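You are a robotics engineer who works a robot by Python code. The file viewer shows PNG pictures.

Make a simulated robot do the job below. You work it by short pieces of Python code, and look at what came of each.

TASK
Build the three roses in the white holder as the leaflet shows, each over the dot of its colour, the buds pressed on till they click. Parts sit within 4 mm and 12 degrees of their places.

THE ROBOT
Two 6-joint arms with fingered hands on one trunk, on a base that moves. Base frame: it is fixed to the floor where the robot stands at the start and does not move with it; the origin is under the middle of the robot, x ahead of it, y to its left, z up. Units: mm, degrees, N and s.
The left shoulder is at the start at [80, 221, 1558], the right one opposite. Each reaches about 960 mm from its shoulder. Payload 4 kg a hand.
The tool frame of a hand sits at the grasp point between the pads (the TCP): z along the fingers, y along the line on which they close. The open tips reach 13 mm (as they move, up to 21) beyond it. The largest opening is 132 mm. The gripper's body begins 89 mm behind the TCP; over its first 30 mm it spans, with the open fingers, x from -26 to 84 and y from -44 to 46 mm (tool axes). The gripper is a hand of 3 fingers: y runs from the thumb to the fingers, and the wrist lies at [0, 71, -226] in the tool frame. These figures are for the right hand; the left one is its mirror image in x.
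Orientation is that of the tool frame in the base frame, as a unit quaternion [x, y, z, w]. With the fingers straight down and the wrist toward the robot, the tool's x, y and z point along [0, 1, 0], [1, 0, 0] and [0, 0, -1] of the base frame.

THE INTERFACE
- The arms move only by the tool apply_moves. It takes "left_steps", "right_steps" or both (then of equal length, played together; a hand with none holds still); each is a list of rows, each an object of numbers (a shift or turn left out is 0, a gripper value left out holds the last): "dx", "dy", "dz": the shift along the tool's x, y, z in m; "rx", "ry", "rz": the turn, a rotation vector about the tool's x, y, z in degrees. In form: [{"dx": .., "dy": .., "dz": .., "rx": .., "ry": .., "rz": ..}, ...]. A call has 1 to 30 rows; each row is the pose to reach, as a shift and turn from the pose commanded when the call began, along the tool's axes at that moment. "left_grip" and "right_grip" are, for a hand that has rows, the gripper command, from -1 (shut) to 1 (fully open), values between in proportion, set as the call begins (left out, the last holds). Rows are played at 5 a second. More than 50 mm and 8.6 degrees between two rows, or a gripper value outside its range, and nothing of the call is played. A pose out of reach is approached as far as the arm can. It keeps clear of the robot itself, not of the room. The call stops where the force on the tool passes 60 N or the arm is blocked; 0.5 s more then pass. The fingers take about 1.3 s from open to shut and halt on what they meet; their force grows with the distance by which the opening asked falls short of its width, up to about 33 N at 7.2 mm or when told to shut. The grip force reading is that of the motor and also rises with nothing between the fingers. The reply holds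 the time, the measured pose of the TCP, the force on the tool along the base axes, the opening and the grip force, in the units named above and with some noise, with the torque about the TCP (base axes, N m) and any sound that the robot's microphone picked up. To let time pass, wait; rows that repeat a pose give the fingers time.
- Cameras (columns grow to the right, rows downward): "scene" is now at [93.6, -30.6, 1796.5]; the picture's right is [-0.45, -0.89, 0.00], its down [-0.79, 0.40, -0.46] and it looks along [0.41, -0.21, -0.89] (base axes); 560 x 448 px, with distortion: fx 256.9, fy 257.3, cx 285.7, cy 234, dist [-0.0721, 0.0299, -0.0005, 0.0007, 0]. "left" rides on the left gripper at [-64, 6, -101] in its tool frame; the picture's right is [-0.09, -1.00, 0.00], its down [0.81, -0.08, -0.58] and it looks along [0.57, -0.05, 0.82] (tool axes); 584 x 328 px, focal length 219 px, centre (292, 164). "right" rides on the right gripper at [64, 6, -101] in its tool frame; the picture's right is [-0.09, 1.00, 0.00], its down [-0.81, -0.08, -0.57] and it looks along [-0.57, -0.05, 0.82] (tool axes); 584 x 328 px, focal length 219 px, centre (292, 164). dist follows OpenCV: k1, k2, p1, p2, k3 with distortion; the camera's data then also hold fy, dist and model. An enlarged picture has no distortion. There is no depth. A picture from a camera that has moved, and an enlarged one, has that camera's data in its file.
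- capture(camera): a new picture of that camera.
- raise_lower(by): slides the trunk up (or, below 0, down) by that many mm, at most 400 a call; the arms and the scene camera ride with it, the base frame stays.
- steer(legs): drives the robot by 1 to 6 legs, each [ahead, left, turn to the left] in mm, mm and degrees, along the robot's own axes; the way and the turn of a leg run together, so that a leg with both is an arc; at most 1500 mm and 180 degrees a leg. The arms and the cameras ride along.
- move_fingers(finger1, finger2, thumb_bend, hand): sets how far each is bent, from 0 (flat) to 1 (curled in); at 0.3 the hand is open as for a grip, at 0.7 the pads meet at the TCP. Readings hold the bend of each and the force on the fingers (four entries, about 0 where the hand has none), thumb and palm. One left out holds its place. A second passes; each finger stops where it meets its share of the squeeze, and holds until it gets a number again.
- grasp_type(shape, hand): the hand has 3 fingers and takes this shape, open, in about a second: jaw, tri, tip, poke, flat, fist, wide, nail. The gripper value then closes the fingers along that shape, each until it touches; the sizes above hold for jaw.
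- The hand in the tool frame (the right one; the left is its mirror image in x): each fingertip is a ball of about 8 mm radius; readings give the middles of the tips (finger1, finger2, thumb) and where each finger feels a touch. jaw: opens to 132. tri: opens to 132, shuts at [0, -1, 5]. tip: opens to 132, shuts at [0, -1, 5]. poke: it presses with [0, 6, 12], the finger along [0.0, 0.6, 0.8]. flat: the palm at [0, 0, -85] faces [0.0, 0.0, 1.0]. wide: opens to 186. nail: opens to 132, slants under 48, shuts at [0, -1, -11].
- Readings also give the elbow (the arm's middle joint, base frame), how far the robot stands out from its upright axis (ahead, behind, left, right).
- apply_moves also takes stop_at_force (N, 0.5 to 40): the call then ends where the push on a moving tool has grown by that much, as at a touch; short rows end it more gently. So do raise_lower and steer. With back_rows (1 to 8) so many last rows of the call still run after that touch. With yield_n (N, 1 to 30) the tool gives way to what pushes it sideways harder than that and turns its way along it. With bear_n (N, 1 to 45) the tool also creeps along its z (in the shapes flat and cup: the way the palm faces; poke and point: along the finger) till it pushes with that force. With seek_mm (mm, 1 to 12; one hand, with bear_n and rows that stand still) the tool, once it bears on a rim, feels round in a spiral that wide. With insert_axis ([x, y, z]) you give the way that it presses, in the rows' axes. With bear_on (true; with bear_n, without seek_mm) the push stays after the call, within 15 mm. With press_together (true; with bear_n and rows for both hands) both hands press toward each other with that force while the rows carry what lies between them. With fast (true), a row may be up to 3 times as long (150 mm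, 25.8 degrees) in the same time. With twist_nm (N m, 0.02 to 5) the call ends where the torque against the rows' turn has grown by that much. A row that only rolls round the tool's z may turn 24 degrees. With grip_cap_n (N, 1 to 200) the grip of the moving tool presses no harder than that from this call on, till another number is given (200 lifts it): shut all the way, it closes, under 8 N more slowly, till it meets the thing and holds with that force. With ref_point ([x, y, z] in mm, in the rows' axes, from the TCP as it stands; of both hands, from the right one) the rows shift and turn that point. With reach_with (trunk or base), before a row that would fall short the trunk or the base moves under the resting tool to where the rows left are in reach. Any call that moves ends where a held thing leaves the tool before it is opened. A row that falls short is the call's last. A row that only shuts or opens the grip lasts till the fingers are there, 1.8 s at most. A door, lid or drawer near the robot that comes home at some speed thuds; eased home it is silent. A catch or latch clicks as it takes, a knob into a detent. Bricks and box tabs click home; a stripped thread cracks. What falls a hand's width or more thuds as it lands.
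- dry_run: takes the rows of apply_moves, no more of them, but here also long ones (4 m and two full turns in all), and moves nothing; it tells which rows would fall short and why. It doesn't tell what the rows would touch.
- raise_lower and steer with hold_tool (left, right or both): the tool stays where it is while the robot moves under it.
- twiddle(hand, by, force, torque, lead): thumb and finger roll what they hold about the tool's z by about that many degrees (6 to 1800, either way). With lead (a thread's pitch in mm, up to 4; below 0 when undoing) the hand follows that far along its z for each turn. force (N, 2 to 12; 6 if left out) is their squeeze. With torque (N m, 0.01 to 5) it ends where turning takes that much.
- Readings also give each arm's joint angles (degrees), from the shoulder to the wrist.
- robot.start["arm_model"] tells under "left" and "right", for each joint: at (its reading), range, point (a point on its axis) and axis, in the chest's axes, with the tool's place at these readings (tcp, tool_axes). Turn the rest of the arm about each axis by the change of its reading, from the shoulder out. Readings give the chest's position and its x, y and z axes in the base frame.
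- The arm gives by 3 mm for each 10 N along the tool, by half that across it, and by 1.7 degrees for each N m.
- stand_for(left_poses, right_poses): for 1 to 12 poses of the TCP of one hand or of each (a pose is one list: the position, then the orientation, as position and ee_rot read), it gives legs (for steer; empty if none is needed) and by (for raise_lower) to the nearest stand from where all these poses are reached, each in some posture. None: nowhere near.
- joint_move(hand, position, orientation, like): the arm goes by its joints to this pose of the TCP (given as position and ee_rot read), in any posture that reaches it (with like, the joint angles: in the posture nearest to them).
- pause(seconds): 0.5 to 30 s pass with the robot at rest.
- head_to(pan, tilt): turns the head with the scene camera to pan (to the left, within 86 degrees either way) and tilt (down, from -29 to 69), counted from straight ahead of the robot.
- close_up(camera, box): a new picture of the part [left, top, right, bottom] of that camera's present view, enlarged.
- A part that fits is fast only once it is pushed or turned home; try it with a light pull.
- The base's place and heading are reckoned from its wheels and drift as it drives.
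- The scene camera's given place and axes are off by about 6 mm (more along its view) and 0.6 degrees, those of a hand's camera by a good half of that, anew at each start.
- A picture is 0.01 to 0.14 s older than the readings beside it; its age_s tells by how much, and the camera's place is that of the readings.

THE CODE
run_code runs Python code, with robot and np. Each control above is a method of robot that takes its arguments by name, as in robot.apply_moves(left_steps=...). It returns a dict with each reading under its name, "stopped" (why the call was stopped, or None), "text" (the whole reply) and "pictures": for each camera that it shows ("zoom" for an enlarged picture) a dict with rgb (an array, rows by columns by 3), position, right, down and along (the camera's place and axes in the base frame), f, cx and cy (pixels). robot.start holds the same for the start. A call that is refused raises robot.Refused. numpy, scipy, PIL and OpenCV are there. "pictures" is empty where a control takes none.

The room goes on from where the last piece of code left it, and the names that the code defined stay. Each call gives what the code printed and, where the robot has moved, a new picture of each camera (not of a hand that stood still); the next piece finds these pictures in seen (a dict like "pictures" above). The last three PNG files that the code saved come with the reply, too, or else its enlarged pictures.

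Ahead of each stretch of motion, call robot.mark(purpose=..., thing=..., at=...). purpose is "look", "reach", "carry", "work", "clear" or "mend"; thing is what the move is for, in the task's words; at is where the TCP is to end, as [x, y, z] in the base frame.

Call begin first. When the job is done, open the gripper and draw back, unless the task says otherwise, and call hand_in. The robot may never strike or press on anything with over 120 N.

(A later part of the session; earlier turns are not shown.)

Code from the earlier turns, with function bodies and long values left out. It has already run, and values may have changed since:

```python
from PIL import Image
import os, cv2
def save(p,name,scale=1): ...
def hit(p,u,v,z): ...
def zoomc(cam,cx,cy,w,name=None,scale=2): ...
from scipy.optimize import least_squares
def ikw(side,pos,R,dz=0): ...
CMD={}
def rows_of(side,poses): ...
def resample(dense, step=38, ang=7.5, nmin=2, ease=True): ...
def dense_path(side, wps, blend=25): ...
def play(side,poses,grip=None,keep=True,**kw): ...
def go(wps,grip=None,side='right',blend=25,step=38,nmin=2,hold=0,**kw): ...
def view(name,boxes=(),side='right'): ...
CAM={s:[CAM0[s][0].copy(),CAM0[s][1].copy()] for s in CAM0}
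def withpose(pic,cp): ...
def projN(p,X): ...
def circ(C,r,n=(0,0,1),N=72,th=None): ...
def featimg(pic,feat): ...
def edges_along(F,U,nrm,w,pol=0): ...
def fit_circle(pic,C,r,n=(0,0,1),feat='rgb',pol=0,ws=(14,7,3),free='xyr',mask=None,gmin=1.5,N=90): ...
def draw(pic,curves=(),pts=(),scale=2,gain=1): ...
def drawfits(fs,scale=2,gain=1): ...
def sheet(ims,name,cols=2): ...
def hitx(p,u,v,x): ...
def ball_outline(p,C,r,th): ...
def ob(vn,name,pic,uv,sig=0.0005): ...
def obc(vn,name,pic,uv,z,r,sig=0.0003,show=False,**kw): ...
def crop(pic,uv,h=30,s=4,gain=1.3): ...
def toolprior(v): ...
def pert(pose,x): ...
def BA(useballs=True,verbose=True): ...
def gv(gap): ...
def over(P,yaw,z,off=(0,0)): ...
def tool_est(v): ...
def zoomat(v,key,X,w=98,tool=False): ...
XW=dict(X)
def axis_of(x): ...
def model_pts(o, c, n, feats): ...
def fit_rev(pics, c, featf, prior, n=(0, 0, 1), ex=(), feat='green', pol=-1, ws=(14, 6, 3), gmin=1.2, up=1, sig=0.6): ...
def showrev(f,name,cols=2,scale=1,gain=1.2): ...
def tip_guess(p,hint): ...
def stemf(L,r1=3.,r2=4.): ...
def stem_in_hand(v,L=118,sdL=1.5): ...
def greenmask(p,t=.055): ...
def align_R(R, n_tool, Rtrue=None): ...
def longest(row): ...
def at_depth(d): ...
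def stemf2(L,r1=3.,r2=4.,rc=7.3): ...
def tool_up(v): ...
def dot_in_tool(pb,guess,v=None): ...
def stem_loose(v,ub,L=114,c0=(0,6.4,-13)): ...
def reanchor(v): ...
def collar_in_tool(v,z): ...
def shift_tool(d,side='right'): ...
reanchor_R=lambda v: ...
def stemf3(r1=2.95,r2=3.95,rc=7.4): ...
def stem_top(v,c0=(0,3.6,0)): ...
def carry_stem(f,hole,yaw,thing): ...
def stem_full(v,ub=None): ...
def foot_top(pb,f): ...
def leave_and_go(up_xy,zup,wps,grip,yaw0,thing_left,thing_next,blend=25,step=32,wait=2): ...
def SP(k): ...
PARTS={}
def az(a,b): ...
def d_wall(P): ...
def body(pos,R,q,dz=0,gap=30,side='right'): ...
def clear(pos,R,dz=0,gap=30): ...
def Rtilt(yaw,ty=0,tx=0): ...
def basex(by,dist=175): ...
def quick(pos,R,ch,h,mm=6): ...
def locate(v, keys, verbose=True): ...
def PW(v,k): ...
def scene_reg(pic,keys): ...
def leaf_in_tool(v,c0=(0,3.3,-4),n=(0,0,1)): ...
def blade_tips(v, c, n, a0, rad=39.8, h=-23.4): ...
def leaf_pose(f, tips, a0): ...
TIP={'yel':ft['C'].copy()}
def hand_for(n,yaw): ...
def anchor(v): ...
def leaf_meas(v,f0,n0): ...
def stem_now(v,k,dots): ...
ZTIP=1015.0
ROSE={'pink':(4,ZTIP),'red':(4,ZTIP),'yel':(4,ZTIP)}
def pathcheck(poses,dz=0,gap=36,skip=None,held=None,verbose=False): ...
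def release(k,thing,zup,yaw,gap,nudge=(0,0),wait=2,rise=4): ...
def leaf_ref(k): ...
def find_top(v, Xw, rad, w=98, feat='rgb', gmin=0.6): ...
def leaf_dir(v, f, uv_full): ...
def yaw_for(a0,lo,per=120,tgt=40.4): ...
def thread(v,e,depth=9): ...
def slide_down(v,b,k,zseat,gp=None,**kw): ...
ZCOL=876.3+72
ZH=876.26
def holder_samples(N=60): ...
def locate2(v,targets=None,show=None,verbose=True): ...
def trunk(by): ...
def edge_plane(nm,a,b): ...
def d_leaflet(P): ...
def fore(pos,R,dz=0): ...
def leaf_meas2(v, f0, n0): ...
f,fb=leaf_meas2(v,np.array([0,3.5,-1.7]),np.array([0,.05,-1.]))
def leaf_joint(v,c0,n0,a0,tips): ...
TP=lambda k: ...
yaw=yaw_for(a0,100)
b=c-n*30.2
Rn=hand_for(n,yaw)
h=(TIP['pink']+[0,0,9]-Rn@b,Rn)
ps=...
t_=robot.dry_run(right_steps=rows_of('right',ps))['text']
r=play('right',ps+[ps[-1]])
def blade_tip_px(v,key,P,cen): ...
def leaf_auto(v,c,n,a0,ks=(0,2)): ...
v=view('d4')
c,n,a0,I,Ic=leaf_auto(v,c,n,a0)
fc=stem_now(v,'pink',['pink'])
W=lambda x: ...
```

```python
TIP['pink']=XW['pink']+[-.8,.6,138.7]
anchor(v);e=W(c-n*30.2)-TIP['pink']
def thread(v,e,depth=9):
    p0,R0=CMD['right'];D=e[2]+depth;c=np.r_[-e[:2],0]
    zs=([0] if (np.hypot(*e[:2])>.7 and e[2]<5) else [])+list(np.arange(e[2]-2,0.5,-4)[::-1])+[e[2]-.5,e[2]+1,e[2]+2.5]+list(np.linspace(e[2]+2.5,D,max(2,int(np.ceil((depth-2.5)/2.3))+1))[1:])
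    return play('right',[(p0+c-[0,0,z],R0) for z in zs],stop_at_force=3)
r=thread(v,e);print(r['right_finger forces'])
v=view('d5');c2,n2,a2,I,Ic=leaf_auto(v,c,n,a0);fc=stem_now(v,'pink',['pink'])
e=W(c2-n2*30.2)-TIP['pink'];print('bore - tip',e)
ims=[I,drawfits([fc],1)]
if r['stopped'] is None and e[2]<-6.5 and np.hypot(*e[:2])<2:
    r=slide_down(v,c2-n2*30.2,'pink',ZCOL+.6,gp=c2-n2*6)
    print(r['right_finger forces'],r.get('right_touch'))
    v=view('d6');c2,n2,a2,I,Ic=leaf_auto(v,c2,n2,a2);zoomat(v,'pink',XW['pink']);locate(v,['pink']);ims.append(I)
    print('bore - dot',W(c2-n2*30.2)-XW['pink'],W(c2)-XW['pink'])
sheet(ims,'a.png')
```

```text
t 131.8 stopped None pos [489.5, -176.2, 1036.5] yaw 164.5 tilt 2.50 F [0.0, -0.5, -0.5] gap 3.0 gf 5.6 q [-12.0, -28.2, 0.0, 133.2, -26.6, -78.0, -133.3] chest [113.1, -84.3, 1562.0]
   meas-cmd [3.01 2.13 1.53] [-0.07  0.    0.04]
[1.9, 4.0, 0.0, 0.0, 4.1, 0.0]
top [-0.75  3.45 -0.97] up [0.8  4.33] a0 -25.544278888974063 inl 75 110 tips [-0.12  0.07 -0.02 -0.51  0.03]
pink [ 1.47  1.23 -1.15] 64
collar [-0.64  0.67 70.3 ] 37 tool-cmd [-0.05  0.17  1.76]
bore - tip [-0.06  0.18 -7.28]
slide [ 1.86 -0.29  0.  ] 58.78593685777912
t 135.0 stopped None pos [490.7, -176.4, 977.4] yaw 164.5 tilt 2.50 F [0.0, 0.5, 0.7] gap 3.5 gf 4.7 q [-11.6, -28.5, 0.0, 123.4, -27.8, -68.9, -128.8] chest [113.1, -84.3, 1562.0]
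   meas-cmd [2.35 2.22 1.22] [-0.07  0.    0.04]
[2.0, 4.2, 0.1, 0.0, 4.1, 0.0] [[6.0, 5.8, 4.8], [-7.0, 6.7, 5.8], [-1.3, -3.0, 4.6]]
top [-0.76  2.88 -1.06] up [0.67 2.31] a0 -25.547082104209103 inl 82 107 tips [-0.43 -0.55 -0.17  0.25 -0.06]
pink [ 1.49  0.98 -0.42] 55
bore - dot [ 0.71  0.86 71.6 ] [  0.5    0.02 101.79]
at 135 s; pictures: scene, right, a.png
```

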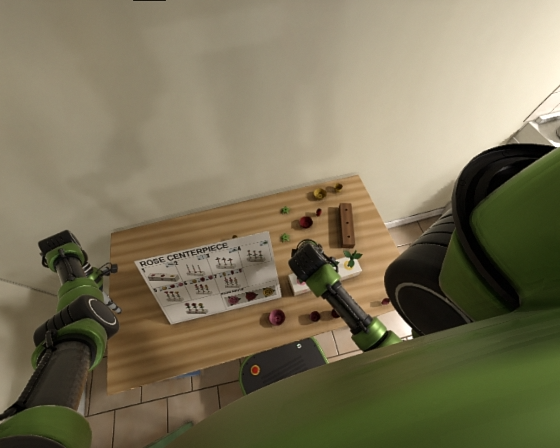

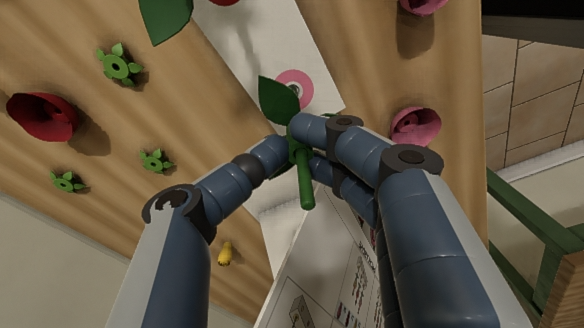

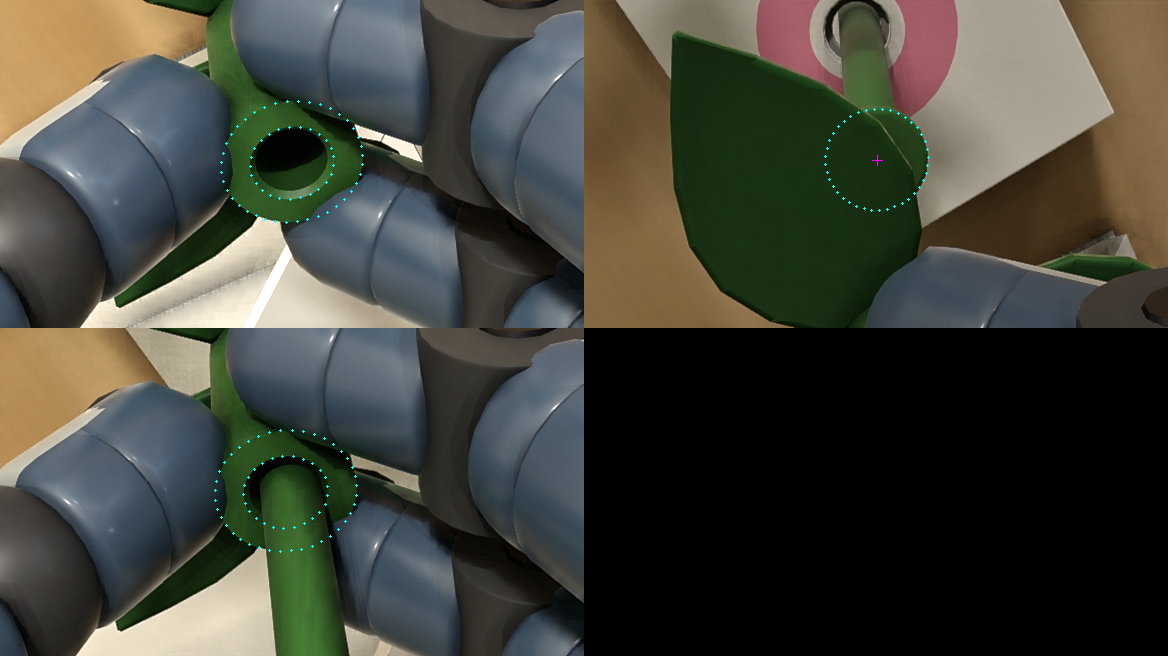

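```python
def ease_release(k,thing,zup,yaw,gap,nudge):
    robot.mark(purpose='clear',thing=thing,at=list(CMD['right'][0]))
    r=play('right',[tuple(CMD['right'])]*2,grip=-1,grip_cap_n=1)
    return release(k,thing,zup,yaw,gap,nudge=nudge,wait=1)
anchor(v)
r=ease_release('pink','leaves on the pink stem',1050,160,42,(14,-6))
v=view('d7');locate2(v)
zoomat(v,'leaf',XW['pink']+[0,0,90],170)
I=[draw(PW(v,'leaf'),[circ(XW['pink']+[0,0,102.2],7)],leaf_ref('pink')+[XW['pink']+[0,0,138.7]],1)]
for s in ('sep1','sep2','sep3'):
    zoomat(v,s,PARTS[s]);I.append(draw(PW(v,s),[circ(PARTS[s],11.3,N=30)],[],1))
sheet(I,'a.png')
```

```text
t 135.9 stopped None pos [490.7, -176.4, 977.3] yaw 164.5 tilt 2.50 F [0.6, 0.0, 0.2] gap 3.5 gf 0.6 q [-11.6, -28.6, 0.0, 123.4, -27.8, -68.9, -128.8] chest [113.1, -84.3, 1562.0]
   meas-cmd [2.21 1.77 0.44] [-0.06 -0.01  0.01]
{'j': 13, 'leaflet': 79, 'wall': 366, 'rose': 47}
t 138.9 stopped None pos [502.1, -182.0, 1051.0] yaw 160.0 tilt 0.11 F [0.6, 1.1, -0.1] gap 43.3 gf 0.1 q [-12.3, -26.4, 0.0, 134.1, -30.7, -81.5, -130.5] chest [113.3, -84.3, 1562.0]
   meas-cmd [2.64 0.72 1.  ] [ 0.07 -0.09 -0.04]
locate: corr [-1.39 -0.9  -0.17] sd [0.03 0.05 0.15] inl 336 / 341 tool-cmd [ 0.18 -0.62 -0.28]
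at 139 s; pictures: scene, right, a.png
```

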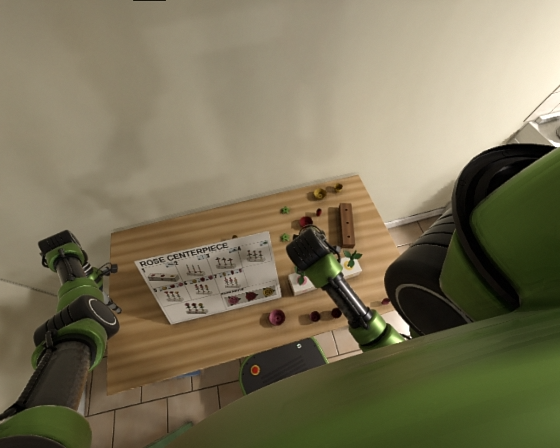

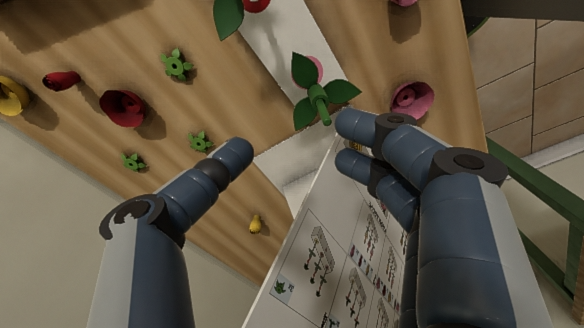

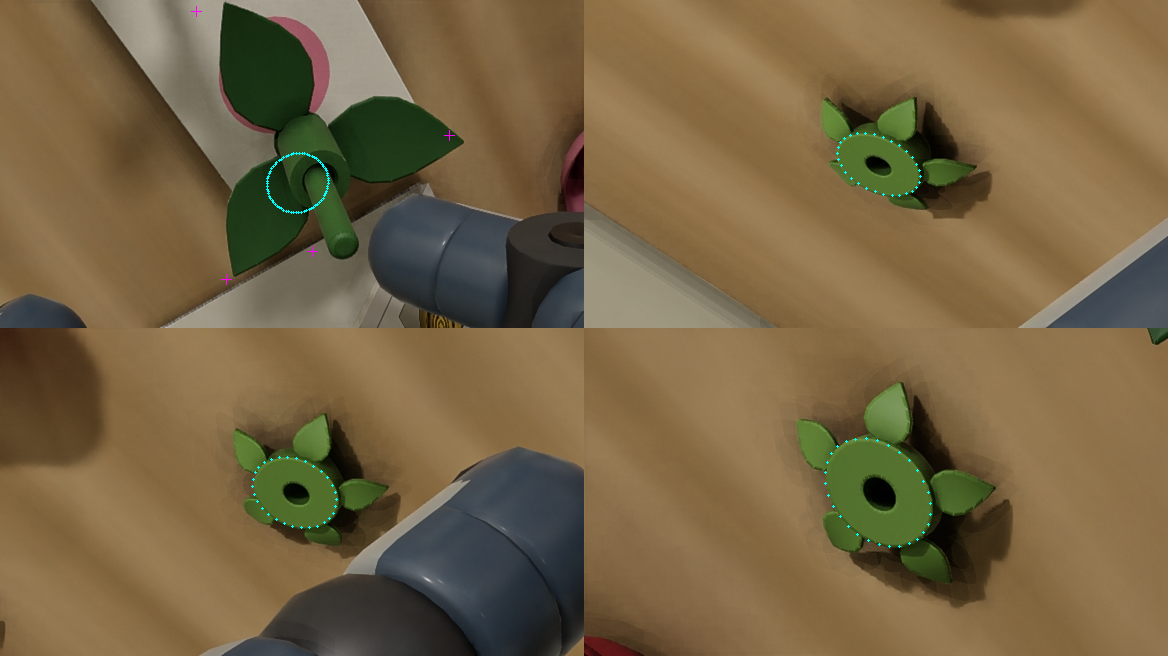

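```python
pl=PW(v,'leaf');T_=[hit(pl,*t,955.3) for t in ((225,2),(464,142),(233,276))];c_=np.mean(T_,0);print('pink leaves',c_-XW['pink'],[round(az(t,c_)%120,1) for t in T_])
TIP['pink']=hit(pl,345,246,ZTIP);print(TIP['pink']-XW['pink'])
SEP={}
for s,tips in dict(sep1=[(332,98),(392,167),(241,98)],sep2=[(326,85),(388,160),(235,101),(341,215)],sep3=[(317,54),(411,161),(365,254),(215,92)]).items():
    p=PW(v,s);f=fit_circle(p,PARTS[s],11.3,ws=(6,3,2),gmin=.5)
    def g(x): 
        out=[]
        for t in tips:
            a=az(hit(p,*t,x[2]),f['C']);a=x[0]+72*round((a-x[0])/72);out+=list(projN(p,[f['C'][0]+x[1]*np.cos(np.radians(a)),f['C'][1]+x[1]*np.sin(np.radians(a)),x[2]])[0]-t)
        return out
    s_=least_squares(g,[az(hit(p,*tips[0],824),f['C']),22,824]);SEP[s]=s_.x[0]%72;PARTS[s]=f['C'];print(s,f['C'],round(f['r'],2),f['inl'],s_.x[0]%72,s_.x[1:],np.abs(s_.fun).max())
for dz in (0,20):
    for y in (62,68,74,80): print('sep2',dz,y,clear(*over(PARTS['sep2'],y,834.6),dz,44),fore(*over(PARTS['sep2'],y,834.6),dz),clear(*over(PARTS['sep2'],y,875),dz,44)[:3])
for dz in (-25,-40): print('sep1',dz,clear(*over(PARTS['sep1'],137,834.6),dz,44),fore(*over(PARTS['sep1'],137,834.6),dz))
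```

```text
pink leaves [-3.98  1.36 79.04] [np.float64(36.4), np.float64(37.3), np.float64(37.0)]
[ -5.92   1.49 138.74]
sep1 [ 828.26 -159.94  832.9 ] 11.46 76 64.67338841066245 [ 22.54 824.05] 0.6092481736825448
sep2 [ 692.88 -141.58  832.9 ] 11.44 74 2.9229018967477316 [ 22.46 823.85] 1.2528199772327753
sep3 [ 643.76 -251.08  832.9 ] 11.31 75 8.74956940901609 [ 22.37 824.48] 0.8936916509956063
sep2 0 62 (21, 19, 'fore', 135, 'wrist') (31, 'axis 60 at 124', 'green 37') (10, 27, 'fore')
sep2 0 68 (22, 13, 'fore', 141, 'wrist') (35, 'axis 54 at 119', 'green 35') (12, 22, 'fore')
sep2 0 74 (23, 7, 'fore', 148, 'wrist') (38, 'axis 48 at 114', 'green 35') (14, 17, 'fore')
sep2 0 80 (25, 1, 'fore', 154, 'wrist') (40, 'axis 43 at 109', 'green 36') (16, 12, 'fore')
sep2 20 62 (-99, -99, '', -99, '') None (15, 34, 'fore')
sep2 20 68 (-99, -99, '', -99, '') None (17, 28, 'fore')
sep2 20 74 (21, 16, 'fore', 148, 'wrist') (23, 'axis 58 at 109', 'green 45') (18, 23, 'fore')
sep2 20 80 (26, 8, 'fore', 154, 'wrist') (28, 'axis 50 at 104', 'green 43') (20, 18, 'fore')
sep1 -25 (14, 66, 'fore', 52, 'thumb') (16, 'axis 108 at 154', 'green 67')
sep1 -40 (29, 53, 'fore', 52, 'thumb') (31, 'axis 94 at 164', 'green 53')
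at 139 s; pictures: none, as the robot has not moved
```

```python
for k in ROSE: ROSE[k]=(4,ZTIP)
anchor(v)
S3=PARTS['sep3'];ys=SEP['sep3']+144
hv=over(S3,ys,872,(0,1.5))
ps=resample(dense_path('right',[((600,-235,1045),155),over(S3,ys,990,(0,1.5)),hv],blend=[35,30]),step=38)
print(pathcheck(ps,gap=42,skip='pink'))
robot.mark(purpose='reach',thing='sepal for the pink rose',at=list(over(S3,ys,834.6,(0,1.5))[0]))
r=play('right',ps,grip=gv(40),grip_cap_n=7.5)
v=view('e0');f=find_top(v,S3,11.35,w=130);Image.fromarray(drawfits([f],2,1.1)).save('a.png')
```

```text
{'j': 15, 'leaflet': 83, 'wall': 236, 'rose': 52}
t 141.3 stopped None pos [648.8, -250.4, 873.9] yaw 152.7 tilt 0.34 F [0.3, -0.6, 0.2] gap 41.8 gf 0.0 q [11.1, -6.8, 0.0, 89.0, -28.2, -51.5, -132.4] chest [113.9, -85.1, 1562.6]
   meas-cmd [3.7  1.37 1.9 ] [ 0.29  0.18 -0.08]
top at [ 644.96 -252.1   832.82] off [ 1.2  -1.01 -0.08] 77
at 141 s; pictures: scene, right, a.png
```

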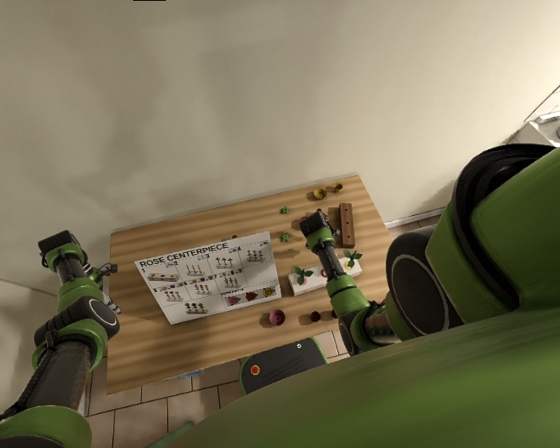

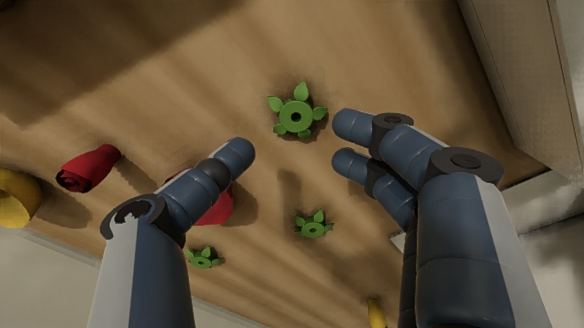

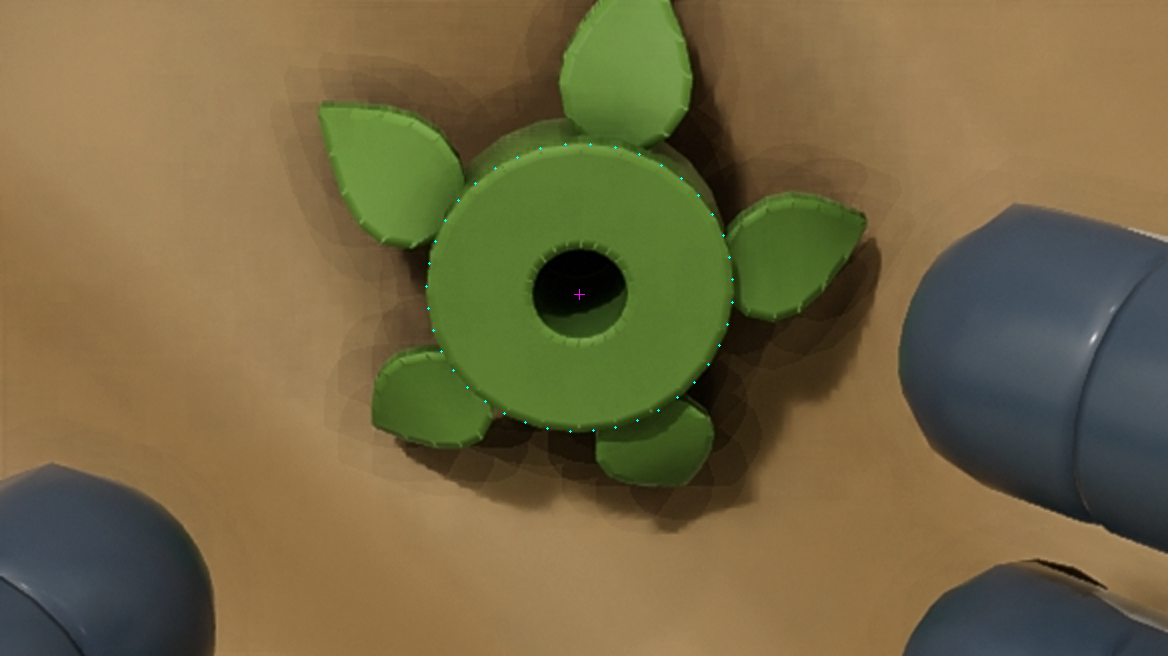

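```python
def sep_in_tool(v,c0,n=(0,0,1),free='xyz'):
    p=zoomat(v,'c',c0,140,True)
    f=fit_circle(p,c0,3.6,n=n,feat='lum',pol=1,free='xy',ws=(22,10,5))
    fb=f
    f=fit_circle(p,fb['C'],11.35,n=n,free='xyz',ws=(7,4),gmin=.6)
    f=fit_circle(p,f['C'],11.35,n=n,free=free,ws=(4,3,2),gmin=.5);print('disc',f['C'],'up',-f['n'][:2]*57.3,f['inl'],round(f['rms'],2));return f
def grab_sep(v,f,ys):
    anchor(v);Cw=f['C'].copy();want=np.array([0,1.5,2.3])
    g=over(Cw,ys,Cw[2]+2.3+.8,(0,1.5))
    r=go([g],step=13)
    v=view('e1');f=sep_in_tool(v,want+[0,0,.8]);I=[drawfits([f],1,1.2)]
    d=f['C']-want;print(d,r['right_force'])
    if f['inl']>55 and np.linalg.norm(d)<4.5:
        r=play('right',[shift_tool(d*.85)]*6,grip=-1,grip_cap_n=6)
        print(r['right_finger forces'],r.get('right_touch'),r['right_fingertips'])
        v=view('e2');f=sep_in_tool(v,want,free='xyzn');I.append(drawfits([f],1,1.2))
    sheet(I,'a.png');return v,f
v,f=grab_sep(v,f,ys)
```

```text
t 142.6 stopped None pos [646.3, -251.4, 836.3] yaw 152.7 tilt 0.26 F [-0.4, 0.2, 0.3] gap 41.8 gf 0.1 q [11.5, -5.2, 0.0, 80.7, -31.0, -45.6, -128.4] chest [113.8, -85.1, 1562.6]
   meas-cmd [0.01 1.38 0.38] [ 0.26  0.02 -0.08]
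disc [-0.17  1.75  2.17] up [-0. -0.] 84 0.3
[-0.17  0.25 -0.13] [-0.4, 0.2, 0.3]
t 144.6 stopped None pos [646.0, -251.4, 836.2] yaw 152.7 tilt 0.26 F [0.3, -0.4, 1.0] gap 17.5 gf 6.2 q [11.5, -5.2, 0.0, 80.7, -31.0, -45.5, -128.4] chest [113.7, -85.1, 1562.6]
   meas-cmd [-0.17  1.16  0.17] [ 0.26  0.02 -0.08]
[3.8, 2.9, 0.1, 0.0, 6.5, 0.0] [[9.8, 11.3, 5.9], [-9.3, 10.9, 5.8], [1.1, -14.8, 6.5]] [[12.4, 14.6, 6.0], [-11.6, 15.1, 5.0], [0.4, -19.7, 4.0]]
disc [ 0.85 -1.03  1.97] up [-0.08 -0.05] 78 0.32
at 145 s; pictures: scene, right, a.png
```

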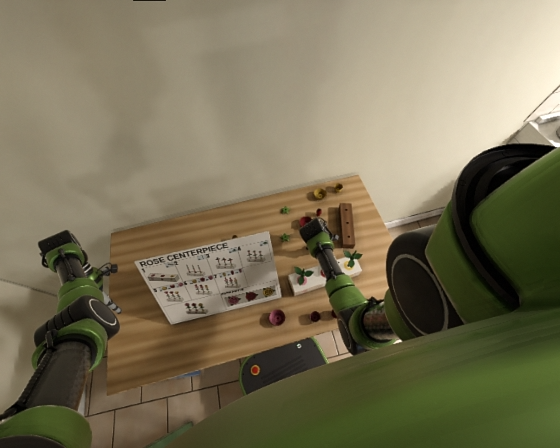

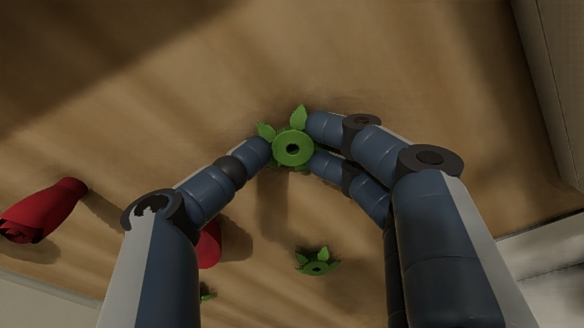

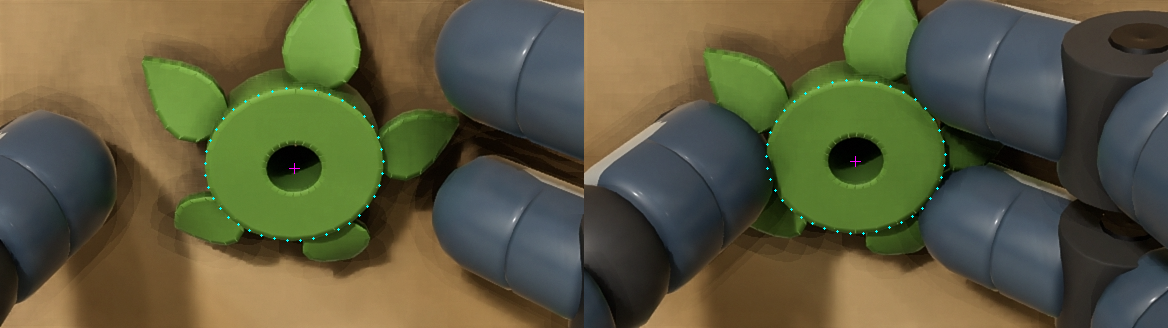

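```python
def carry(k,b,n,yaw,thing,via,above=6,blend=None,gap=20,held=None,step=36,dry=True):
    Rn=hand_for(n,yaw);h=(TIP[k]+[0,0,above]-Rn@b,Rn);p0,R0=CMD['right']
    wps=via(p0,R0,h)+[h]
    ps=resample(dense_path('right',wps,blend=blend or [30]*(len(wps)-2)+[14]),step=step)
    pc=pathcheck(ps,gap=gap,skip=k,held=held);print(len(ps),pc)
    assert pc['j']>3 and pc['leaflet']>0 and pc['rose']>5 and pc['wall']>0
    t_=robot.dry_run(right_steps=rows_of('right',ps))['text'];assert t_.startswith('every row'),t_
    robot.mark(purpose='carry',thing=thing,at=list(h[0]))
    r=play('right',ps+[ps[-1]]);print(r['right_finger forces'],r.get('right_touch'),r['right_fingertips']);return r
reanchor(v)
c=f['C'].copy();n=-f['n'];b=c-n*12.4
r=carry('pink',b,n,136.4,'sepal onto the pink stem',lambda p0,R0,h:[(p0+[0,0,60],R0),((610,-225,1048),145),(h[0]+[28,-12,13],h[1])],held=[(0,0,8,22)],blend=[30,45,14])
v=view('e3');f=sep_in_tool(v,c,-n,'xyzn');locate2(v)
c=f['C'].copy();n=-f['n'];b=c-n*12.4;e=W(b)-TIP['pink'];print('bore - tip',e)
def stem_overlay(v,k,w=130):
    zoomat(v,'st',XW[k]+(TIP[k]-XW[k])*.8,w);p=PW(v,'st');ax=lambda h:XW[k]+np.r_[(TIP[k]-XW[k])[:2]*(h+14)/152.7,h]
    return draw(p,[circ(ax(102.2),7,N=40),circ(ax(138.7),1.95,N=16)],[],1,1.3)
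sheet([drawfits([f],1,1.2),stem_overlay(v,'pink')],'a.png')
```

```text
11 {'j': 17, 'leaflet': 83, 'wall': 238, 'rose': 45}
t 147.4 stopped None pos [480.0, -174.2, 1034.3] yaw 136.4 tilt 0.11 F [0.2, -0.4, -0.4] gap 17.0 gf 5.9 q [-20.9, -24.5, 0.0, 130.0, -40.3, -97.9, -104.4] chest [112.6, -85.2, 1562.9]
   meas-cmd [ 0.63 -0.3  -1.07] [ 0.02 -0.01  0.01]
[3.5, 3.0, 0.0, 0.0, 6.0, 0.1] [[9.3, 9.7, 7.2], [-10.5, 10.3, 6.7], [0.0, -15.3, 6.4]] [[12.4, 14.6, 6.0], [-11.6, 15.1, 5.0], [0.4, -19.7, 4.0]]
disc [ 1.07 -0.92  2.33] up [-0.35  0.79] 51 0.45
locate: corr [-1.5  -0.69 -0.1 ] sd [0.06 0.03 0.17] inl 346 / 391 tool-cmd [-1.42 -0.63 -1.27]
bore - tip [-1.55 -0.88  4.38]
at 147 s; pictures: scene, right, a.png
```

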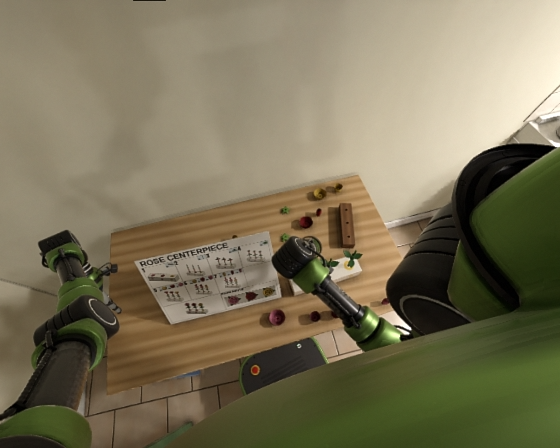

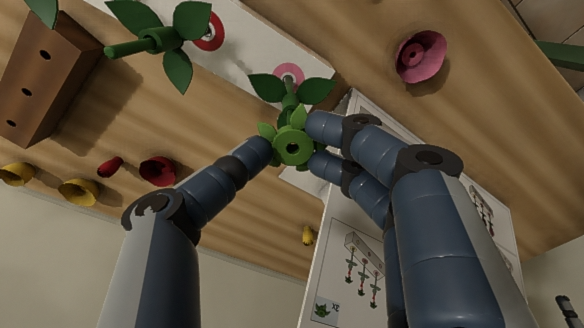

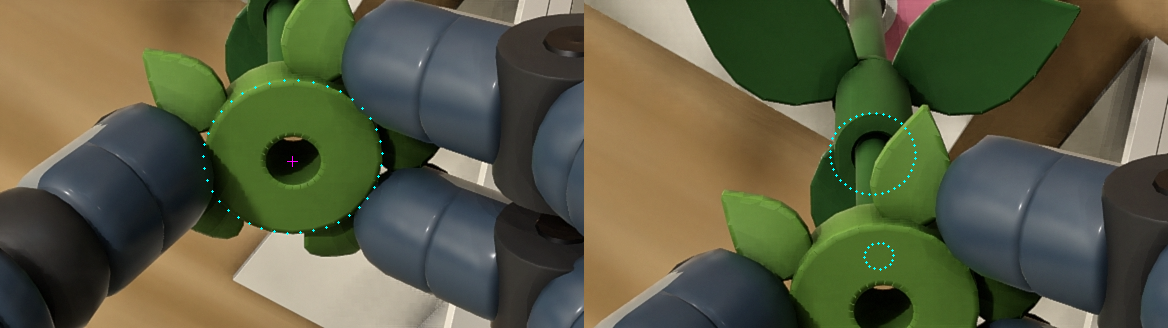

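```python
def put_sep(v,f,k):
    anchor(v);Wv=lambda x:v['tool'][0]+v['tool'][1]@x
    c=f['C'].copy();n=-f['n'];e=Wv(c-n*12.4)-TIP[k]
    r=thread(v,e,8);print(r['right_finger forces'])
    v=view('s1');f=sep_in_tool(v,c,-n,'xyzn');locate2(v);c=f['C'].copy();n=-f['n']
    Wv=lambda x:v['tool'][0]+v['tool'][1]@x;e=Wv(c-n*12.4)-TIP[k];print('bore - tip',e);I=[drawfits([f],1,1.2)]
    if r['stopped'] is None and e[2]<-5.5 and np.hypot(*e[:2])<2.5:
        r=slide_down(v,c-n*12.4,k,ZH+102.2+.3,gp=c-n*4);print(r['right_finger forces'])
        v=view('s2');f=sep_in_tool(v,c,-n,'xyzn');locate2(v);I.append(drawfits([f],1,1.2))
        print('top - dot',v['tool'][0]+v['tool'][1]@f['C']-XW[k])
    sheet(I,'a.png');return v,f
v,f=put_sep(v,f,'pink')
```

```text
t 149.5 stopped None pos [481.0, -171.1, 1021.1] yaw 136.5 tilt 0.11 F [-0.2, 1.3, -0.4] gap 17.5 gf 5.5 q [-20.9, -24.4, 0.0, 127.9, -40.1, -96.3, -103.2] chest [112.6, -85.2, 1562.9]
   meas-cmd [ 1.49  2.55 -0.62] [0.09 0.18 0.11]
[4.3, 2.9, 0.0, 0.0, 6.4, 0.0]
disc [-0.73 -1.32  4.75] up [0.56 1.97] 48 0.46
locate: corr [-1.1  -0.46  0.59] sd [0.06 0.03 0.16] inl 347 / 389 tool-cmd [-0.02  0.74  0.23]
bore - tip [  1.82   1.74 -10.18]
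at 149 s; pictures: scene, right, a.png
```

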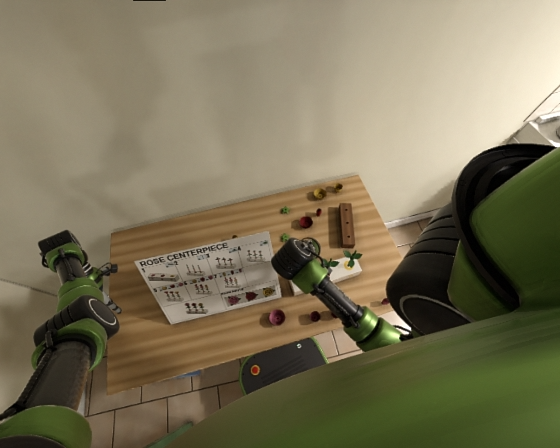

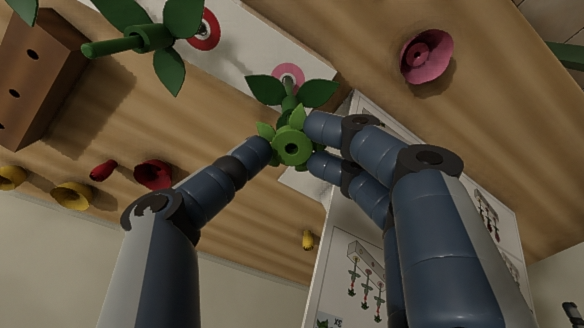

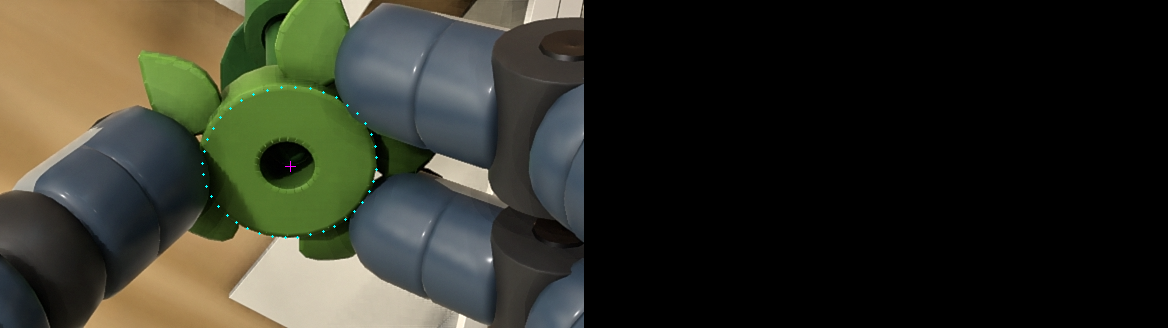

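```python
c=np.array([.9,-.95,2.1]);n=np.array([0,.005,-1.])
r=slide_down(v,c-n*12.4,'pink',ZH+102.2+.3,gp=c-n*4);print(r['right_finger forces'])
v=view('s2');locate2(v);p=zoomat(v,'c',c,140,True)
print('top - dot',W(c)-XW['pink'])
Image.fromarray(draw(p,[circ(c,11.35,n)],[],2,1.2)).save('a.png')
```

```text
slide [ 5.88 -2.49  0.  ] 28.692881335490824
t 151.4 stopped None pos [486.9, -174.7, 994.0] yaw 136.5 tilt 0.11 F [-0.2, 0.5, 0.2] gap 18.0 gf 5.4 q [-19.5, -24.4, 0.0, 123.3, -39.7, -91.9, -101.1] chest [112.6, -85.2, 1562.9]
   meas-cmd [1.51 1.44 0.97] [0.09 0.18 0.11]
[4.2, 2.9, 0.1, 0.0, 6.4, 0.0]
locate: corr [-1.7  -0.32  0.97] sd [0.04 0.03 0.12] inl 338 / 382 tool-cmd [-1.05  0.51  0.97]
top - dot [ -1.05  -0.22 115.64]
at 151 s; pictures: scene, right, a.png
```

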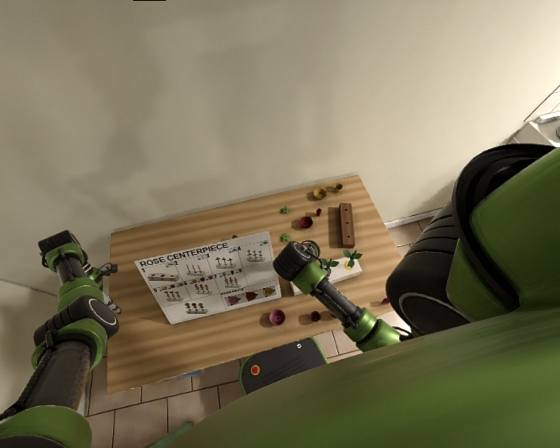

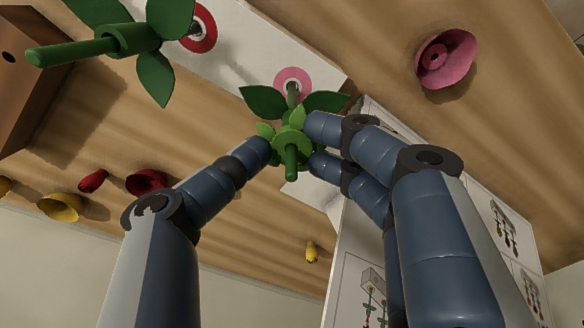

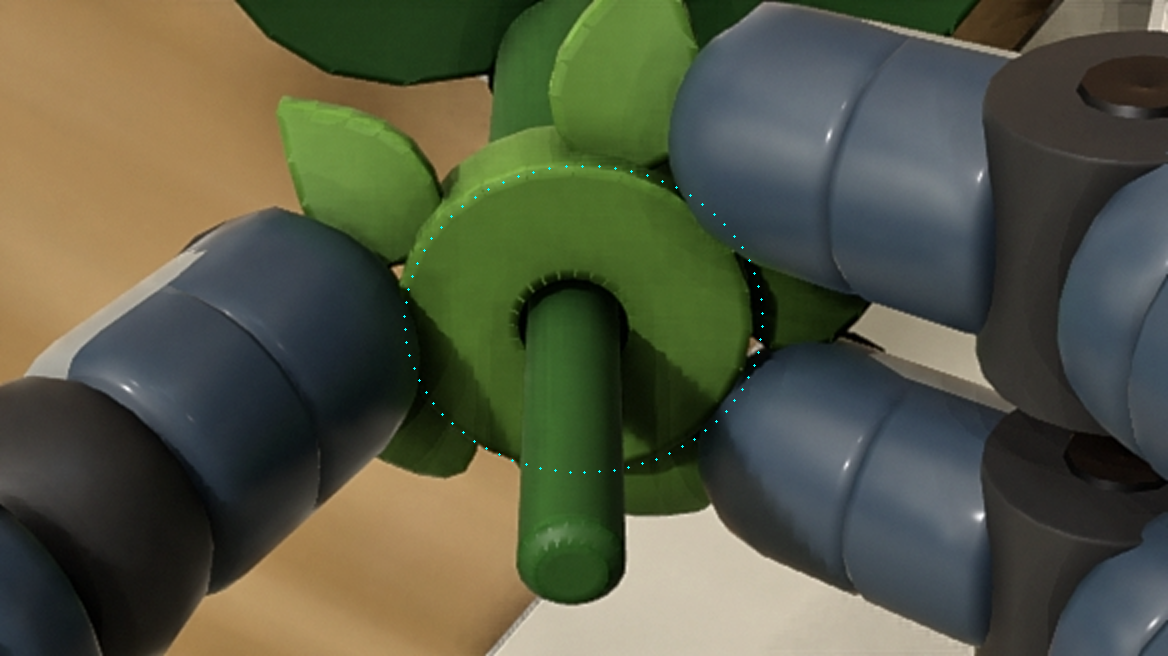

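```python
def find_tip(v,k,hz=138.7,show=True):
    # rod tip: the stem leans from its hole; fit the end face and the rod's sides
    g=np.r_[TIP[k][:2],ZH+hz];zoomat(v,k+'tip',g,98);p=PW(v,k+'tip');best=None
    F=featimg(p,'rgb')
    # coarse search over the possible leans with the outline of the rod's end
    ft=lambda:[('side',2.95,-14,2.95,-1.8,10),('ring',1.95,0,0,345,16),('ring',2.95,-1.4,-70,70,9),('ring',2.95,-1.4,110,250,9)]
    G=np.sqrt((np.gradient(F,axis=0)**2+np.gradient(F,axis=1)**2).sum(2));G=np.minimum(G,4);gm=greenmask(p,.12)
    for dx in np.arange(-8,8.1,.35):
        for dy in np.arange(-8,8.1,.35):
            if dx*dx+dy*dy>72: continue
            c=XW[k]+[dx,dy,hz];nn=np.array([dx/153,dy/153,1.]);U=projN(p,np.vstack([c,model_pts(p['position'],c,nn,ft())[0]])).astype(int)
            if (U<1).any() or (U[:,0]>582).any() or (U[:,1]>326).any() or not gm[U[0,1],U[0,0]]: continue
            s=G[U[1:,1],U[1:,0]].mean()
            if best is None or s>best[0]: best=(s,c,nn)
    if best is None: print(k,'tip not seen');return None,p['rgb']
    f=fit_rev([p],best[1],ft,[2,2,.01,.003,.003],n=best[2],feat='rgb',pol=0,ws=(3,2),gmin=.8)
    print(k,'tip',f['c']-XW[k],'score %.1f'%best[0],f['inl'],f['N'])
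    I=showrev(f,None,gain=1.3)[0];u=projN(p,f['c'])[0].astype(int);I=np.pad(I,((100,100),(100,100),(0,0)))[u[1]:u[1]+200,u[0]:u[0]+200]
    return f['c'],cv2.resize(I,None,fx=1.6,fy=1.6)
anchor(v)
r=ease_release('pink','sepal on the pink stem',1050,134,38,(16,2))
v=view('e5');locate2(v);I=[]
for k in ('pink','red'):
    t,im=find_tip(v,k);I.append(im)
    if t is not None: TIP[k]=t
sheet(I,'a.png')
anchor(v);S2=PARTS['sep2'];ys=SEP['sep2']+72-1
ps=resample(dense_path('right',[((610,-205,1052),118),((690,-170,975),92),over(S2,ys,915,(0,1)),over(S2,ys,872,(0,1))],blend=[40,40,20]),step=36)
print(pathcheck(ps+[over(S2,ys,835,(0,1))],gap=40,skip='pink',verbose=True));print([fore(*p) for p in ps[-4:]+[over(S2,ys,835,(0,1))]])
```

```text
t 152.3 stopped None pos [487.0, -174.5, 994.0] yaw 136.5 tilt 0.11 F [0.4, -0.7, 1.1] gap 18.0 gf 1.2 q [-19.5, -24.4, 0.0, 123.3, -39.7, -91.9, -101.1] chest [112.6, -85.2, 1562.9]
   meas-cmd [ 2.66  1.13 -0.  ] [ 0.03 -0.01  0.07]
{'j': 15, 'leaflet': 74, 'wall': 380, 'rose': 42}
t 154.8 stopped None pos [504.4, -173.0, 1050.6] yaw 134.2 tilt 0.34 F [-1.1, -0.1, -0.1] gap 38.5 gf 0.2 q [-17.3, -20.2, 0.0, 129.7, -40.7, -100.3, -108.1] chest [113.5, -84.9, 1561.9]
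   meas-cmd [2.94 1.72 0.6 ] [-0.32 -0.13  0.16]
locate: corr [ 0.08 -0.56 -0.82] sd [0.03 0.05 0.16] inl 340 / 360 tool-cmd [ 1.47  0.29 -0.98]
pink tip [ -5.92   3.66 138.7 ] score 3.8 39 41
red tip [  0.27  -0.72 138.7 ] score 3.9 33 38
[ 520. -179. 1050.] 131 [ -14.  -18.    0.  128.  -41. -100. -109.] 15 75 363 67
[ 552. -188. 1050.] 127 [  -9.  -13.    0.  124.  -41. -101. -110.] 14 62 333 77
[ 584. -197. 1050.] 122 [  -5.   -8.    0.  120.  -41. -102. -109.] 13 56 302 93
[ 615. -199. 1041.] 115 [  -2.   -3.    0.  113.  -41. -103. -105.] 12 50 272 112
[ 639. -192. 1024.] 108 [  -2.    1.    0.  105.  -42. -105.  -98.] 10 54 247 117
[ 661. -183. 1003.] 102 [  -2.    6.    0.   97.  -41. -106.  -90.] 9 63 219 121
[ 679. -173.  982.] 95 [  -2.   10.    0.   88.  -40. -107.  -82.] 8 72 191 127
[ 689. -163.  961.] 88 [  -2.   13.    0.   80.  -38. -108.  -73.] 7 56 171 125
[ 692. -153.  938.] 81 [  -3.   16.    0.   72.  -35. -108.  -64.] 7 44 158 125
[ 692. -144.  910.] 75 [  -3.   19.    0.   63.  -32. -107.  -54.] 8 33 149 125
[ 693. -143.  884.] 74 [  -3.   21.    0.   56.  -31. -103.  -51.] 12 20 148 122
[ 693. -143.  872.] 74 [  -3.   22.    0.   53.  -31. -100.  -49.] 15 16 148 121
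[ 693. -143.  835.] 74 [ -3.  26.   0.  38. -30. -92. -44.] 23 8 148 125
{'j': 7, 'leaflet': 8, 'wall': 148, 'rose': 67}
[(72, 'axis 90 at 99', 'green 76'), (63, 'axis 75 at 104', 'green 60'), (56, 'axis 62 at 104', 'green 51'), (53, 'axis 58 at 104', 'green 47'), (38, 'axis 49 at 114', 'green 35')]
at 155 s; pictures: scene, right, a.png
```

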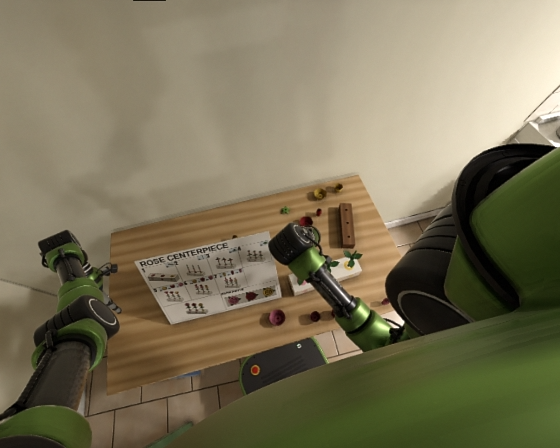

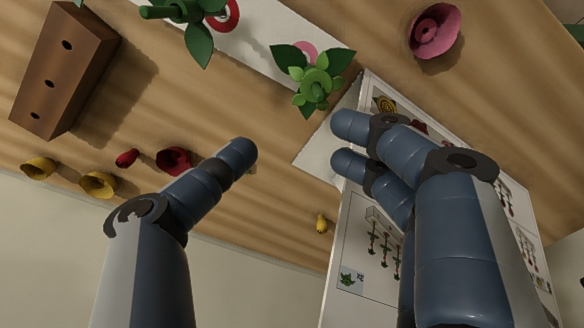

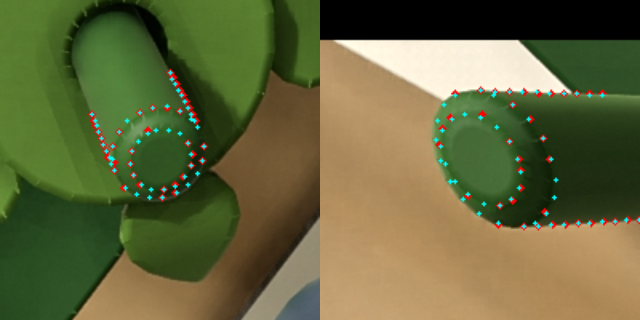

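```python
import inspect
import os
p=robot.capture(camera='scene')['pictures']['scene'];save(p,'a.png',2)
print(S2,ys,[x[0].round() for x in ps])
print(os.listdir('pics')[:10],len(os.listdir('pics')))
```

```text
[ 692.88 -141.58  832.9 ] 73.92290189674773 [array([ 520., -179., 1050.]), array([ 552., -188., 1050.]), array([ 584., -197., 1050.]), array([ 615., -199., 1041.]), array([ 639., -192., 1024.]), array([ 661., -183., 1003.]), array([ 679., -173.,  982.]), array([ 689., -163.,  961.]), array([ 692., -153.,  938.]), array([ 692., -144.,  910.]), array([ 693., -143.,  884.]), array([ 693., -143.,  872.])]
['213_right.png', '294_right.json', '011_zoom.png', '106_zoom.png', '001_scene.png', '408_zoom.png', '366_zoom.png', '458_zoom.json', '298_zoom.json', '482_zoom.json'] 1178
at 155 s; pictures: a.png
```

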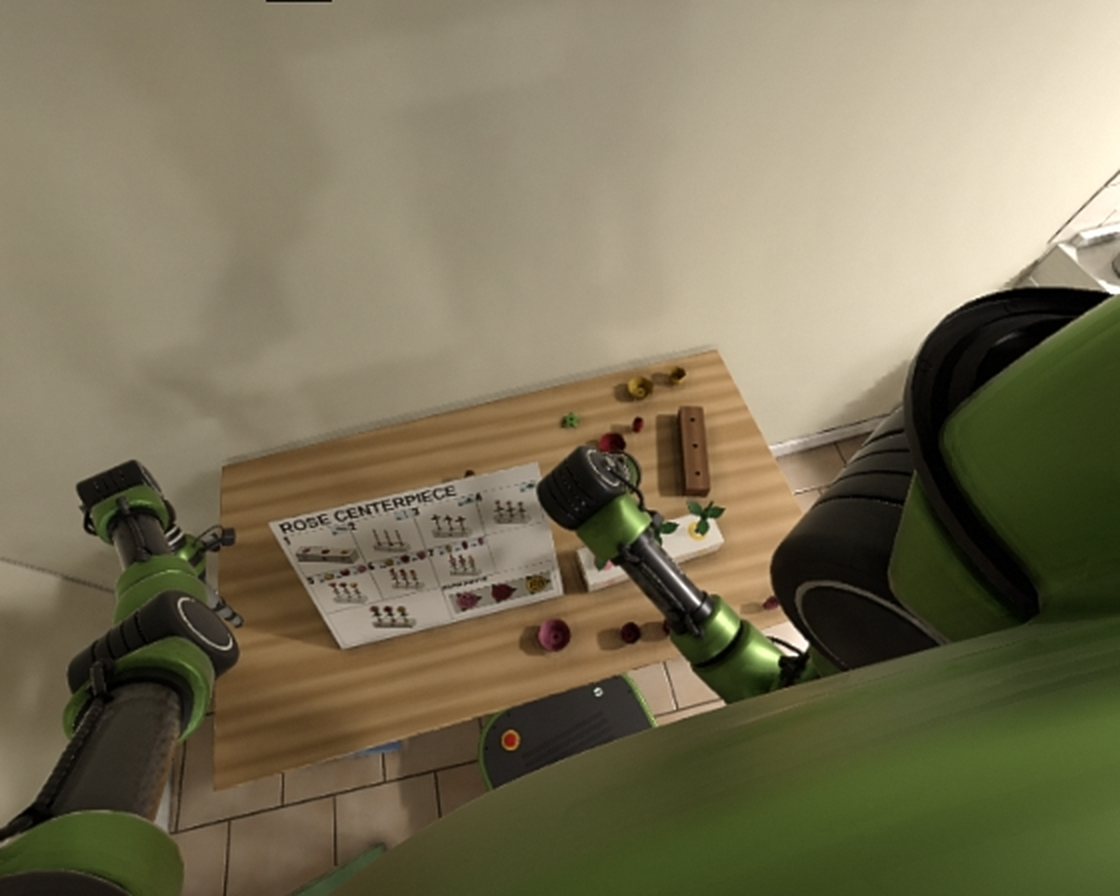

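```python
robot.mark(purpose='reach',thing='sepal',at=[692.6,-142.5,836])
r=play('right',ps,grip=gv(38),grip_cap_n=6)
v=view('sep2h');f=find_top(v,S2,11.35)
sheet([drawfits([f],1,1.2),v['full']['rgb']],'a.png')
```

```text
t 158.3 stopped None pos [693.7, -141.2, 872.7] yaw 73.8 tilt 0.23 F [-0.7, -0.2, -0.2] gap 38.5 gf 0.0 q [-3.5, 20.9, 0.0, 54.0, -30.4, -100.8, -49.4] chest [113.6, -83.9, 1563.1]
   meas-cmd [1.1  1.34 0.7 ] [-0.03 -0.23 -0.13]
top at [ 692.91 -141.36  833.66] off [0.03 0.22 0.76] 80
at 158 s; pictures: scene, right, a.png
```

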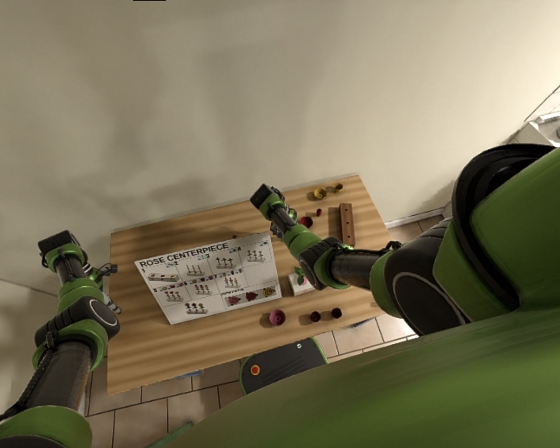

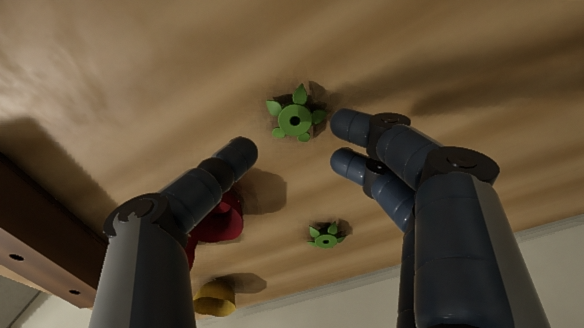

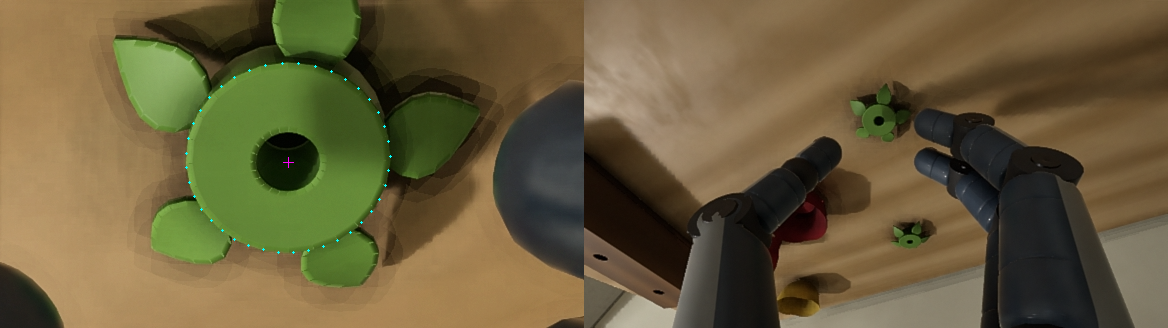

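```python
v,f=grab_sep(v,f,ys)
```

```text
t 159.4 stopped None pos [692.9, -141.1, 838.3] yaw 73.7 tilt 0.11 F [0.1, 0.2, 0.6] gap 38.5 gf 0.0 q [-3.4, 24.6, 0.0, 41.7, -29.9, -93.6, -45.2] chest [113.9, -83.8, 1563.1]
   meas-cmd [0.41 1.71 1.54] [ 0.02  0.11 -0.25]
disc [-0.13  2.17  3.68] up [-0. -0.] 75 0.36
[-0.13  0.67  1.38] [0.1, 0.2, 0.6]
t 160.9 stopped None pos [693.2, -140.9, 835.9] yaw 73.8 tilt 0.00 F [-0.4, 0.3, 0.2] gap 18.2 gf 5.9 q [-3.5, 25.2, 0.0, 40.6, -29.9, -93.1, -44.8] chest [113.6, -83.9, 1563.1]
   meas-cmd [0.44 1.39 0.32] [-0.   -0.   -0.13]
[2.6, 2.8, 0.0, 0.1, 4.9, 0.1] [[10.5, 11.3, 7.7], [-10.3, 11.1, 6.8], [0.3, -15.9, 6.5]] [[12.2, 15.1, 5.0], [-11.9, 14.7, 5.1], [0.5, -19.7, 3.6]]
disc [ 0.76 -1.28  2.6 ] up [-0.45 -0.31] 68 0.38
at 161 s; pictures: scene, right, a.png
```

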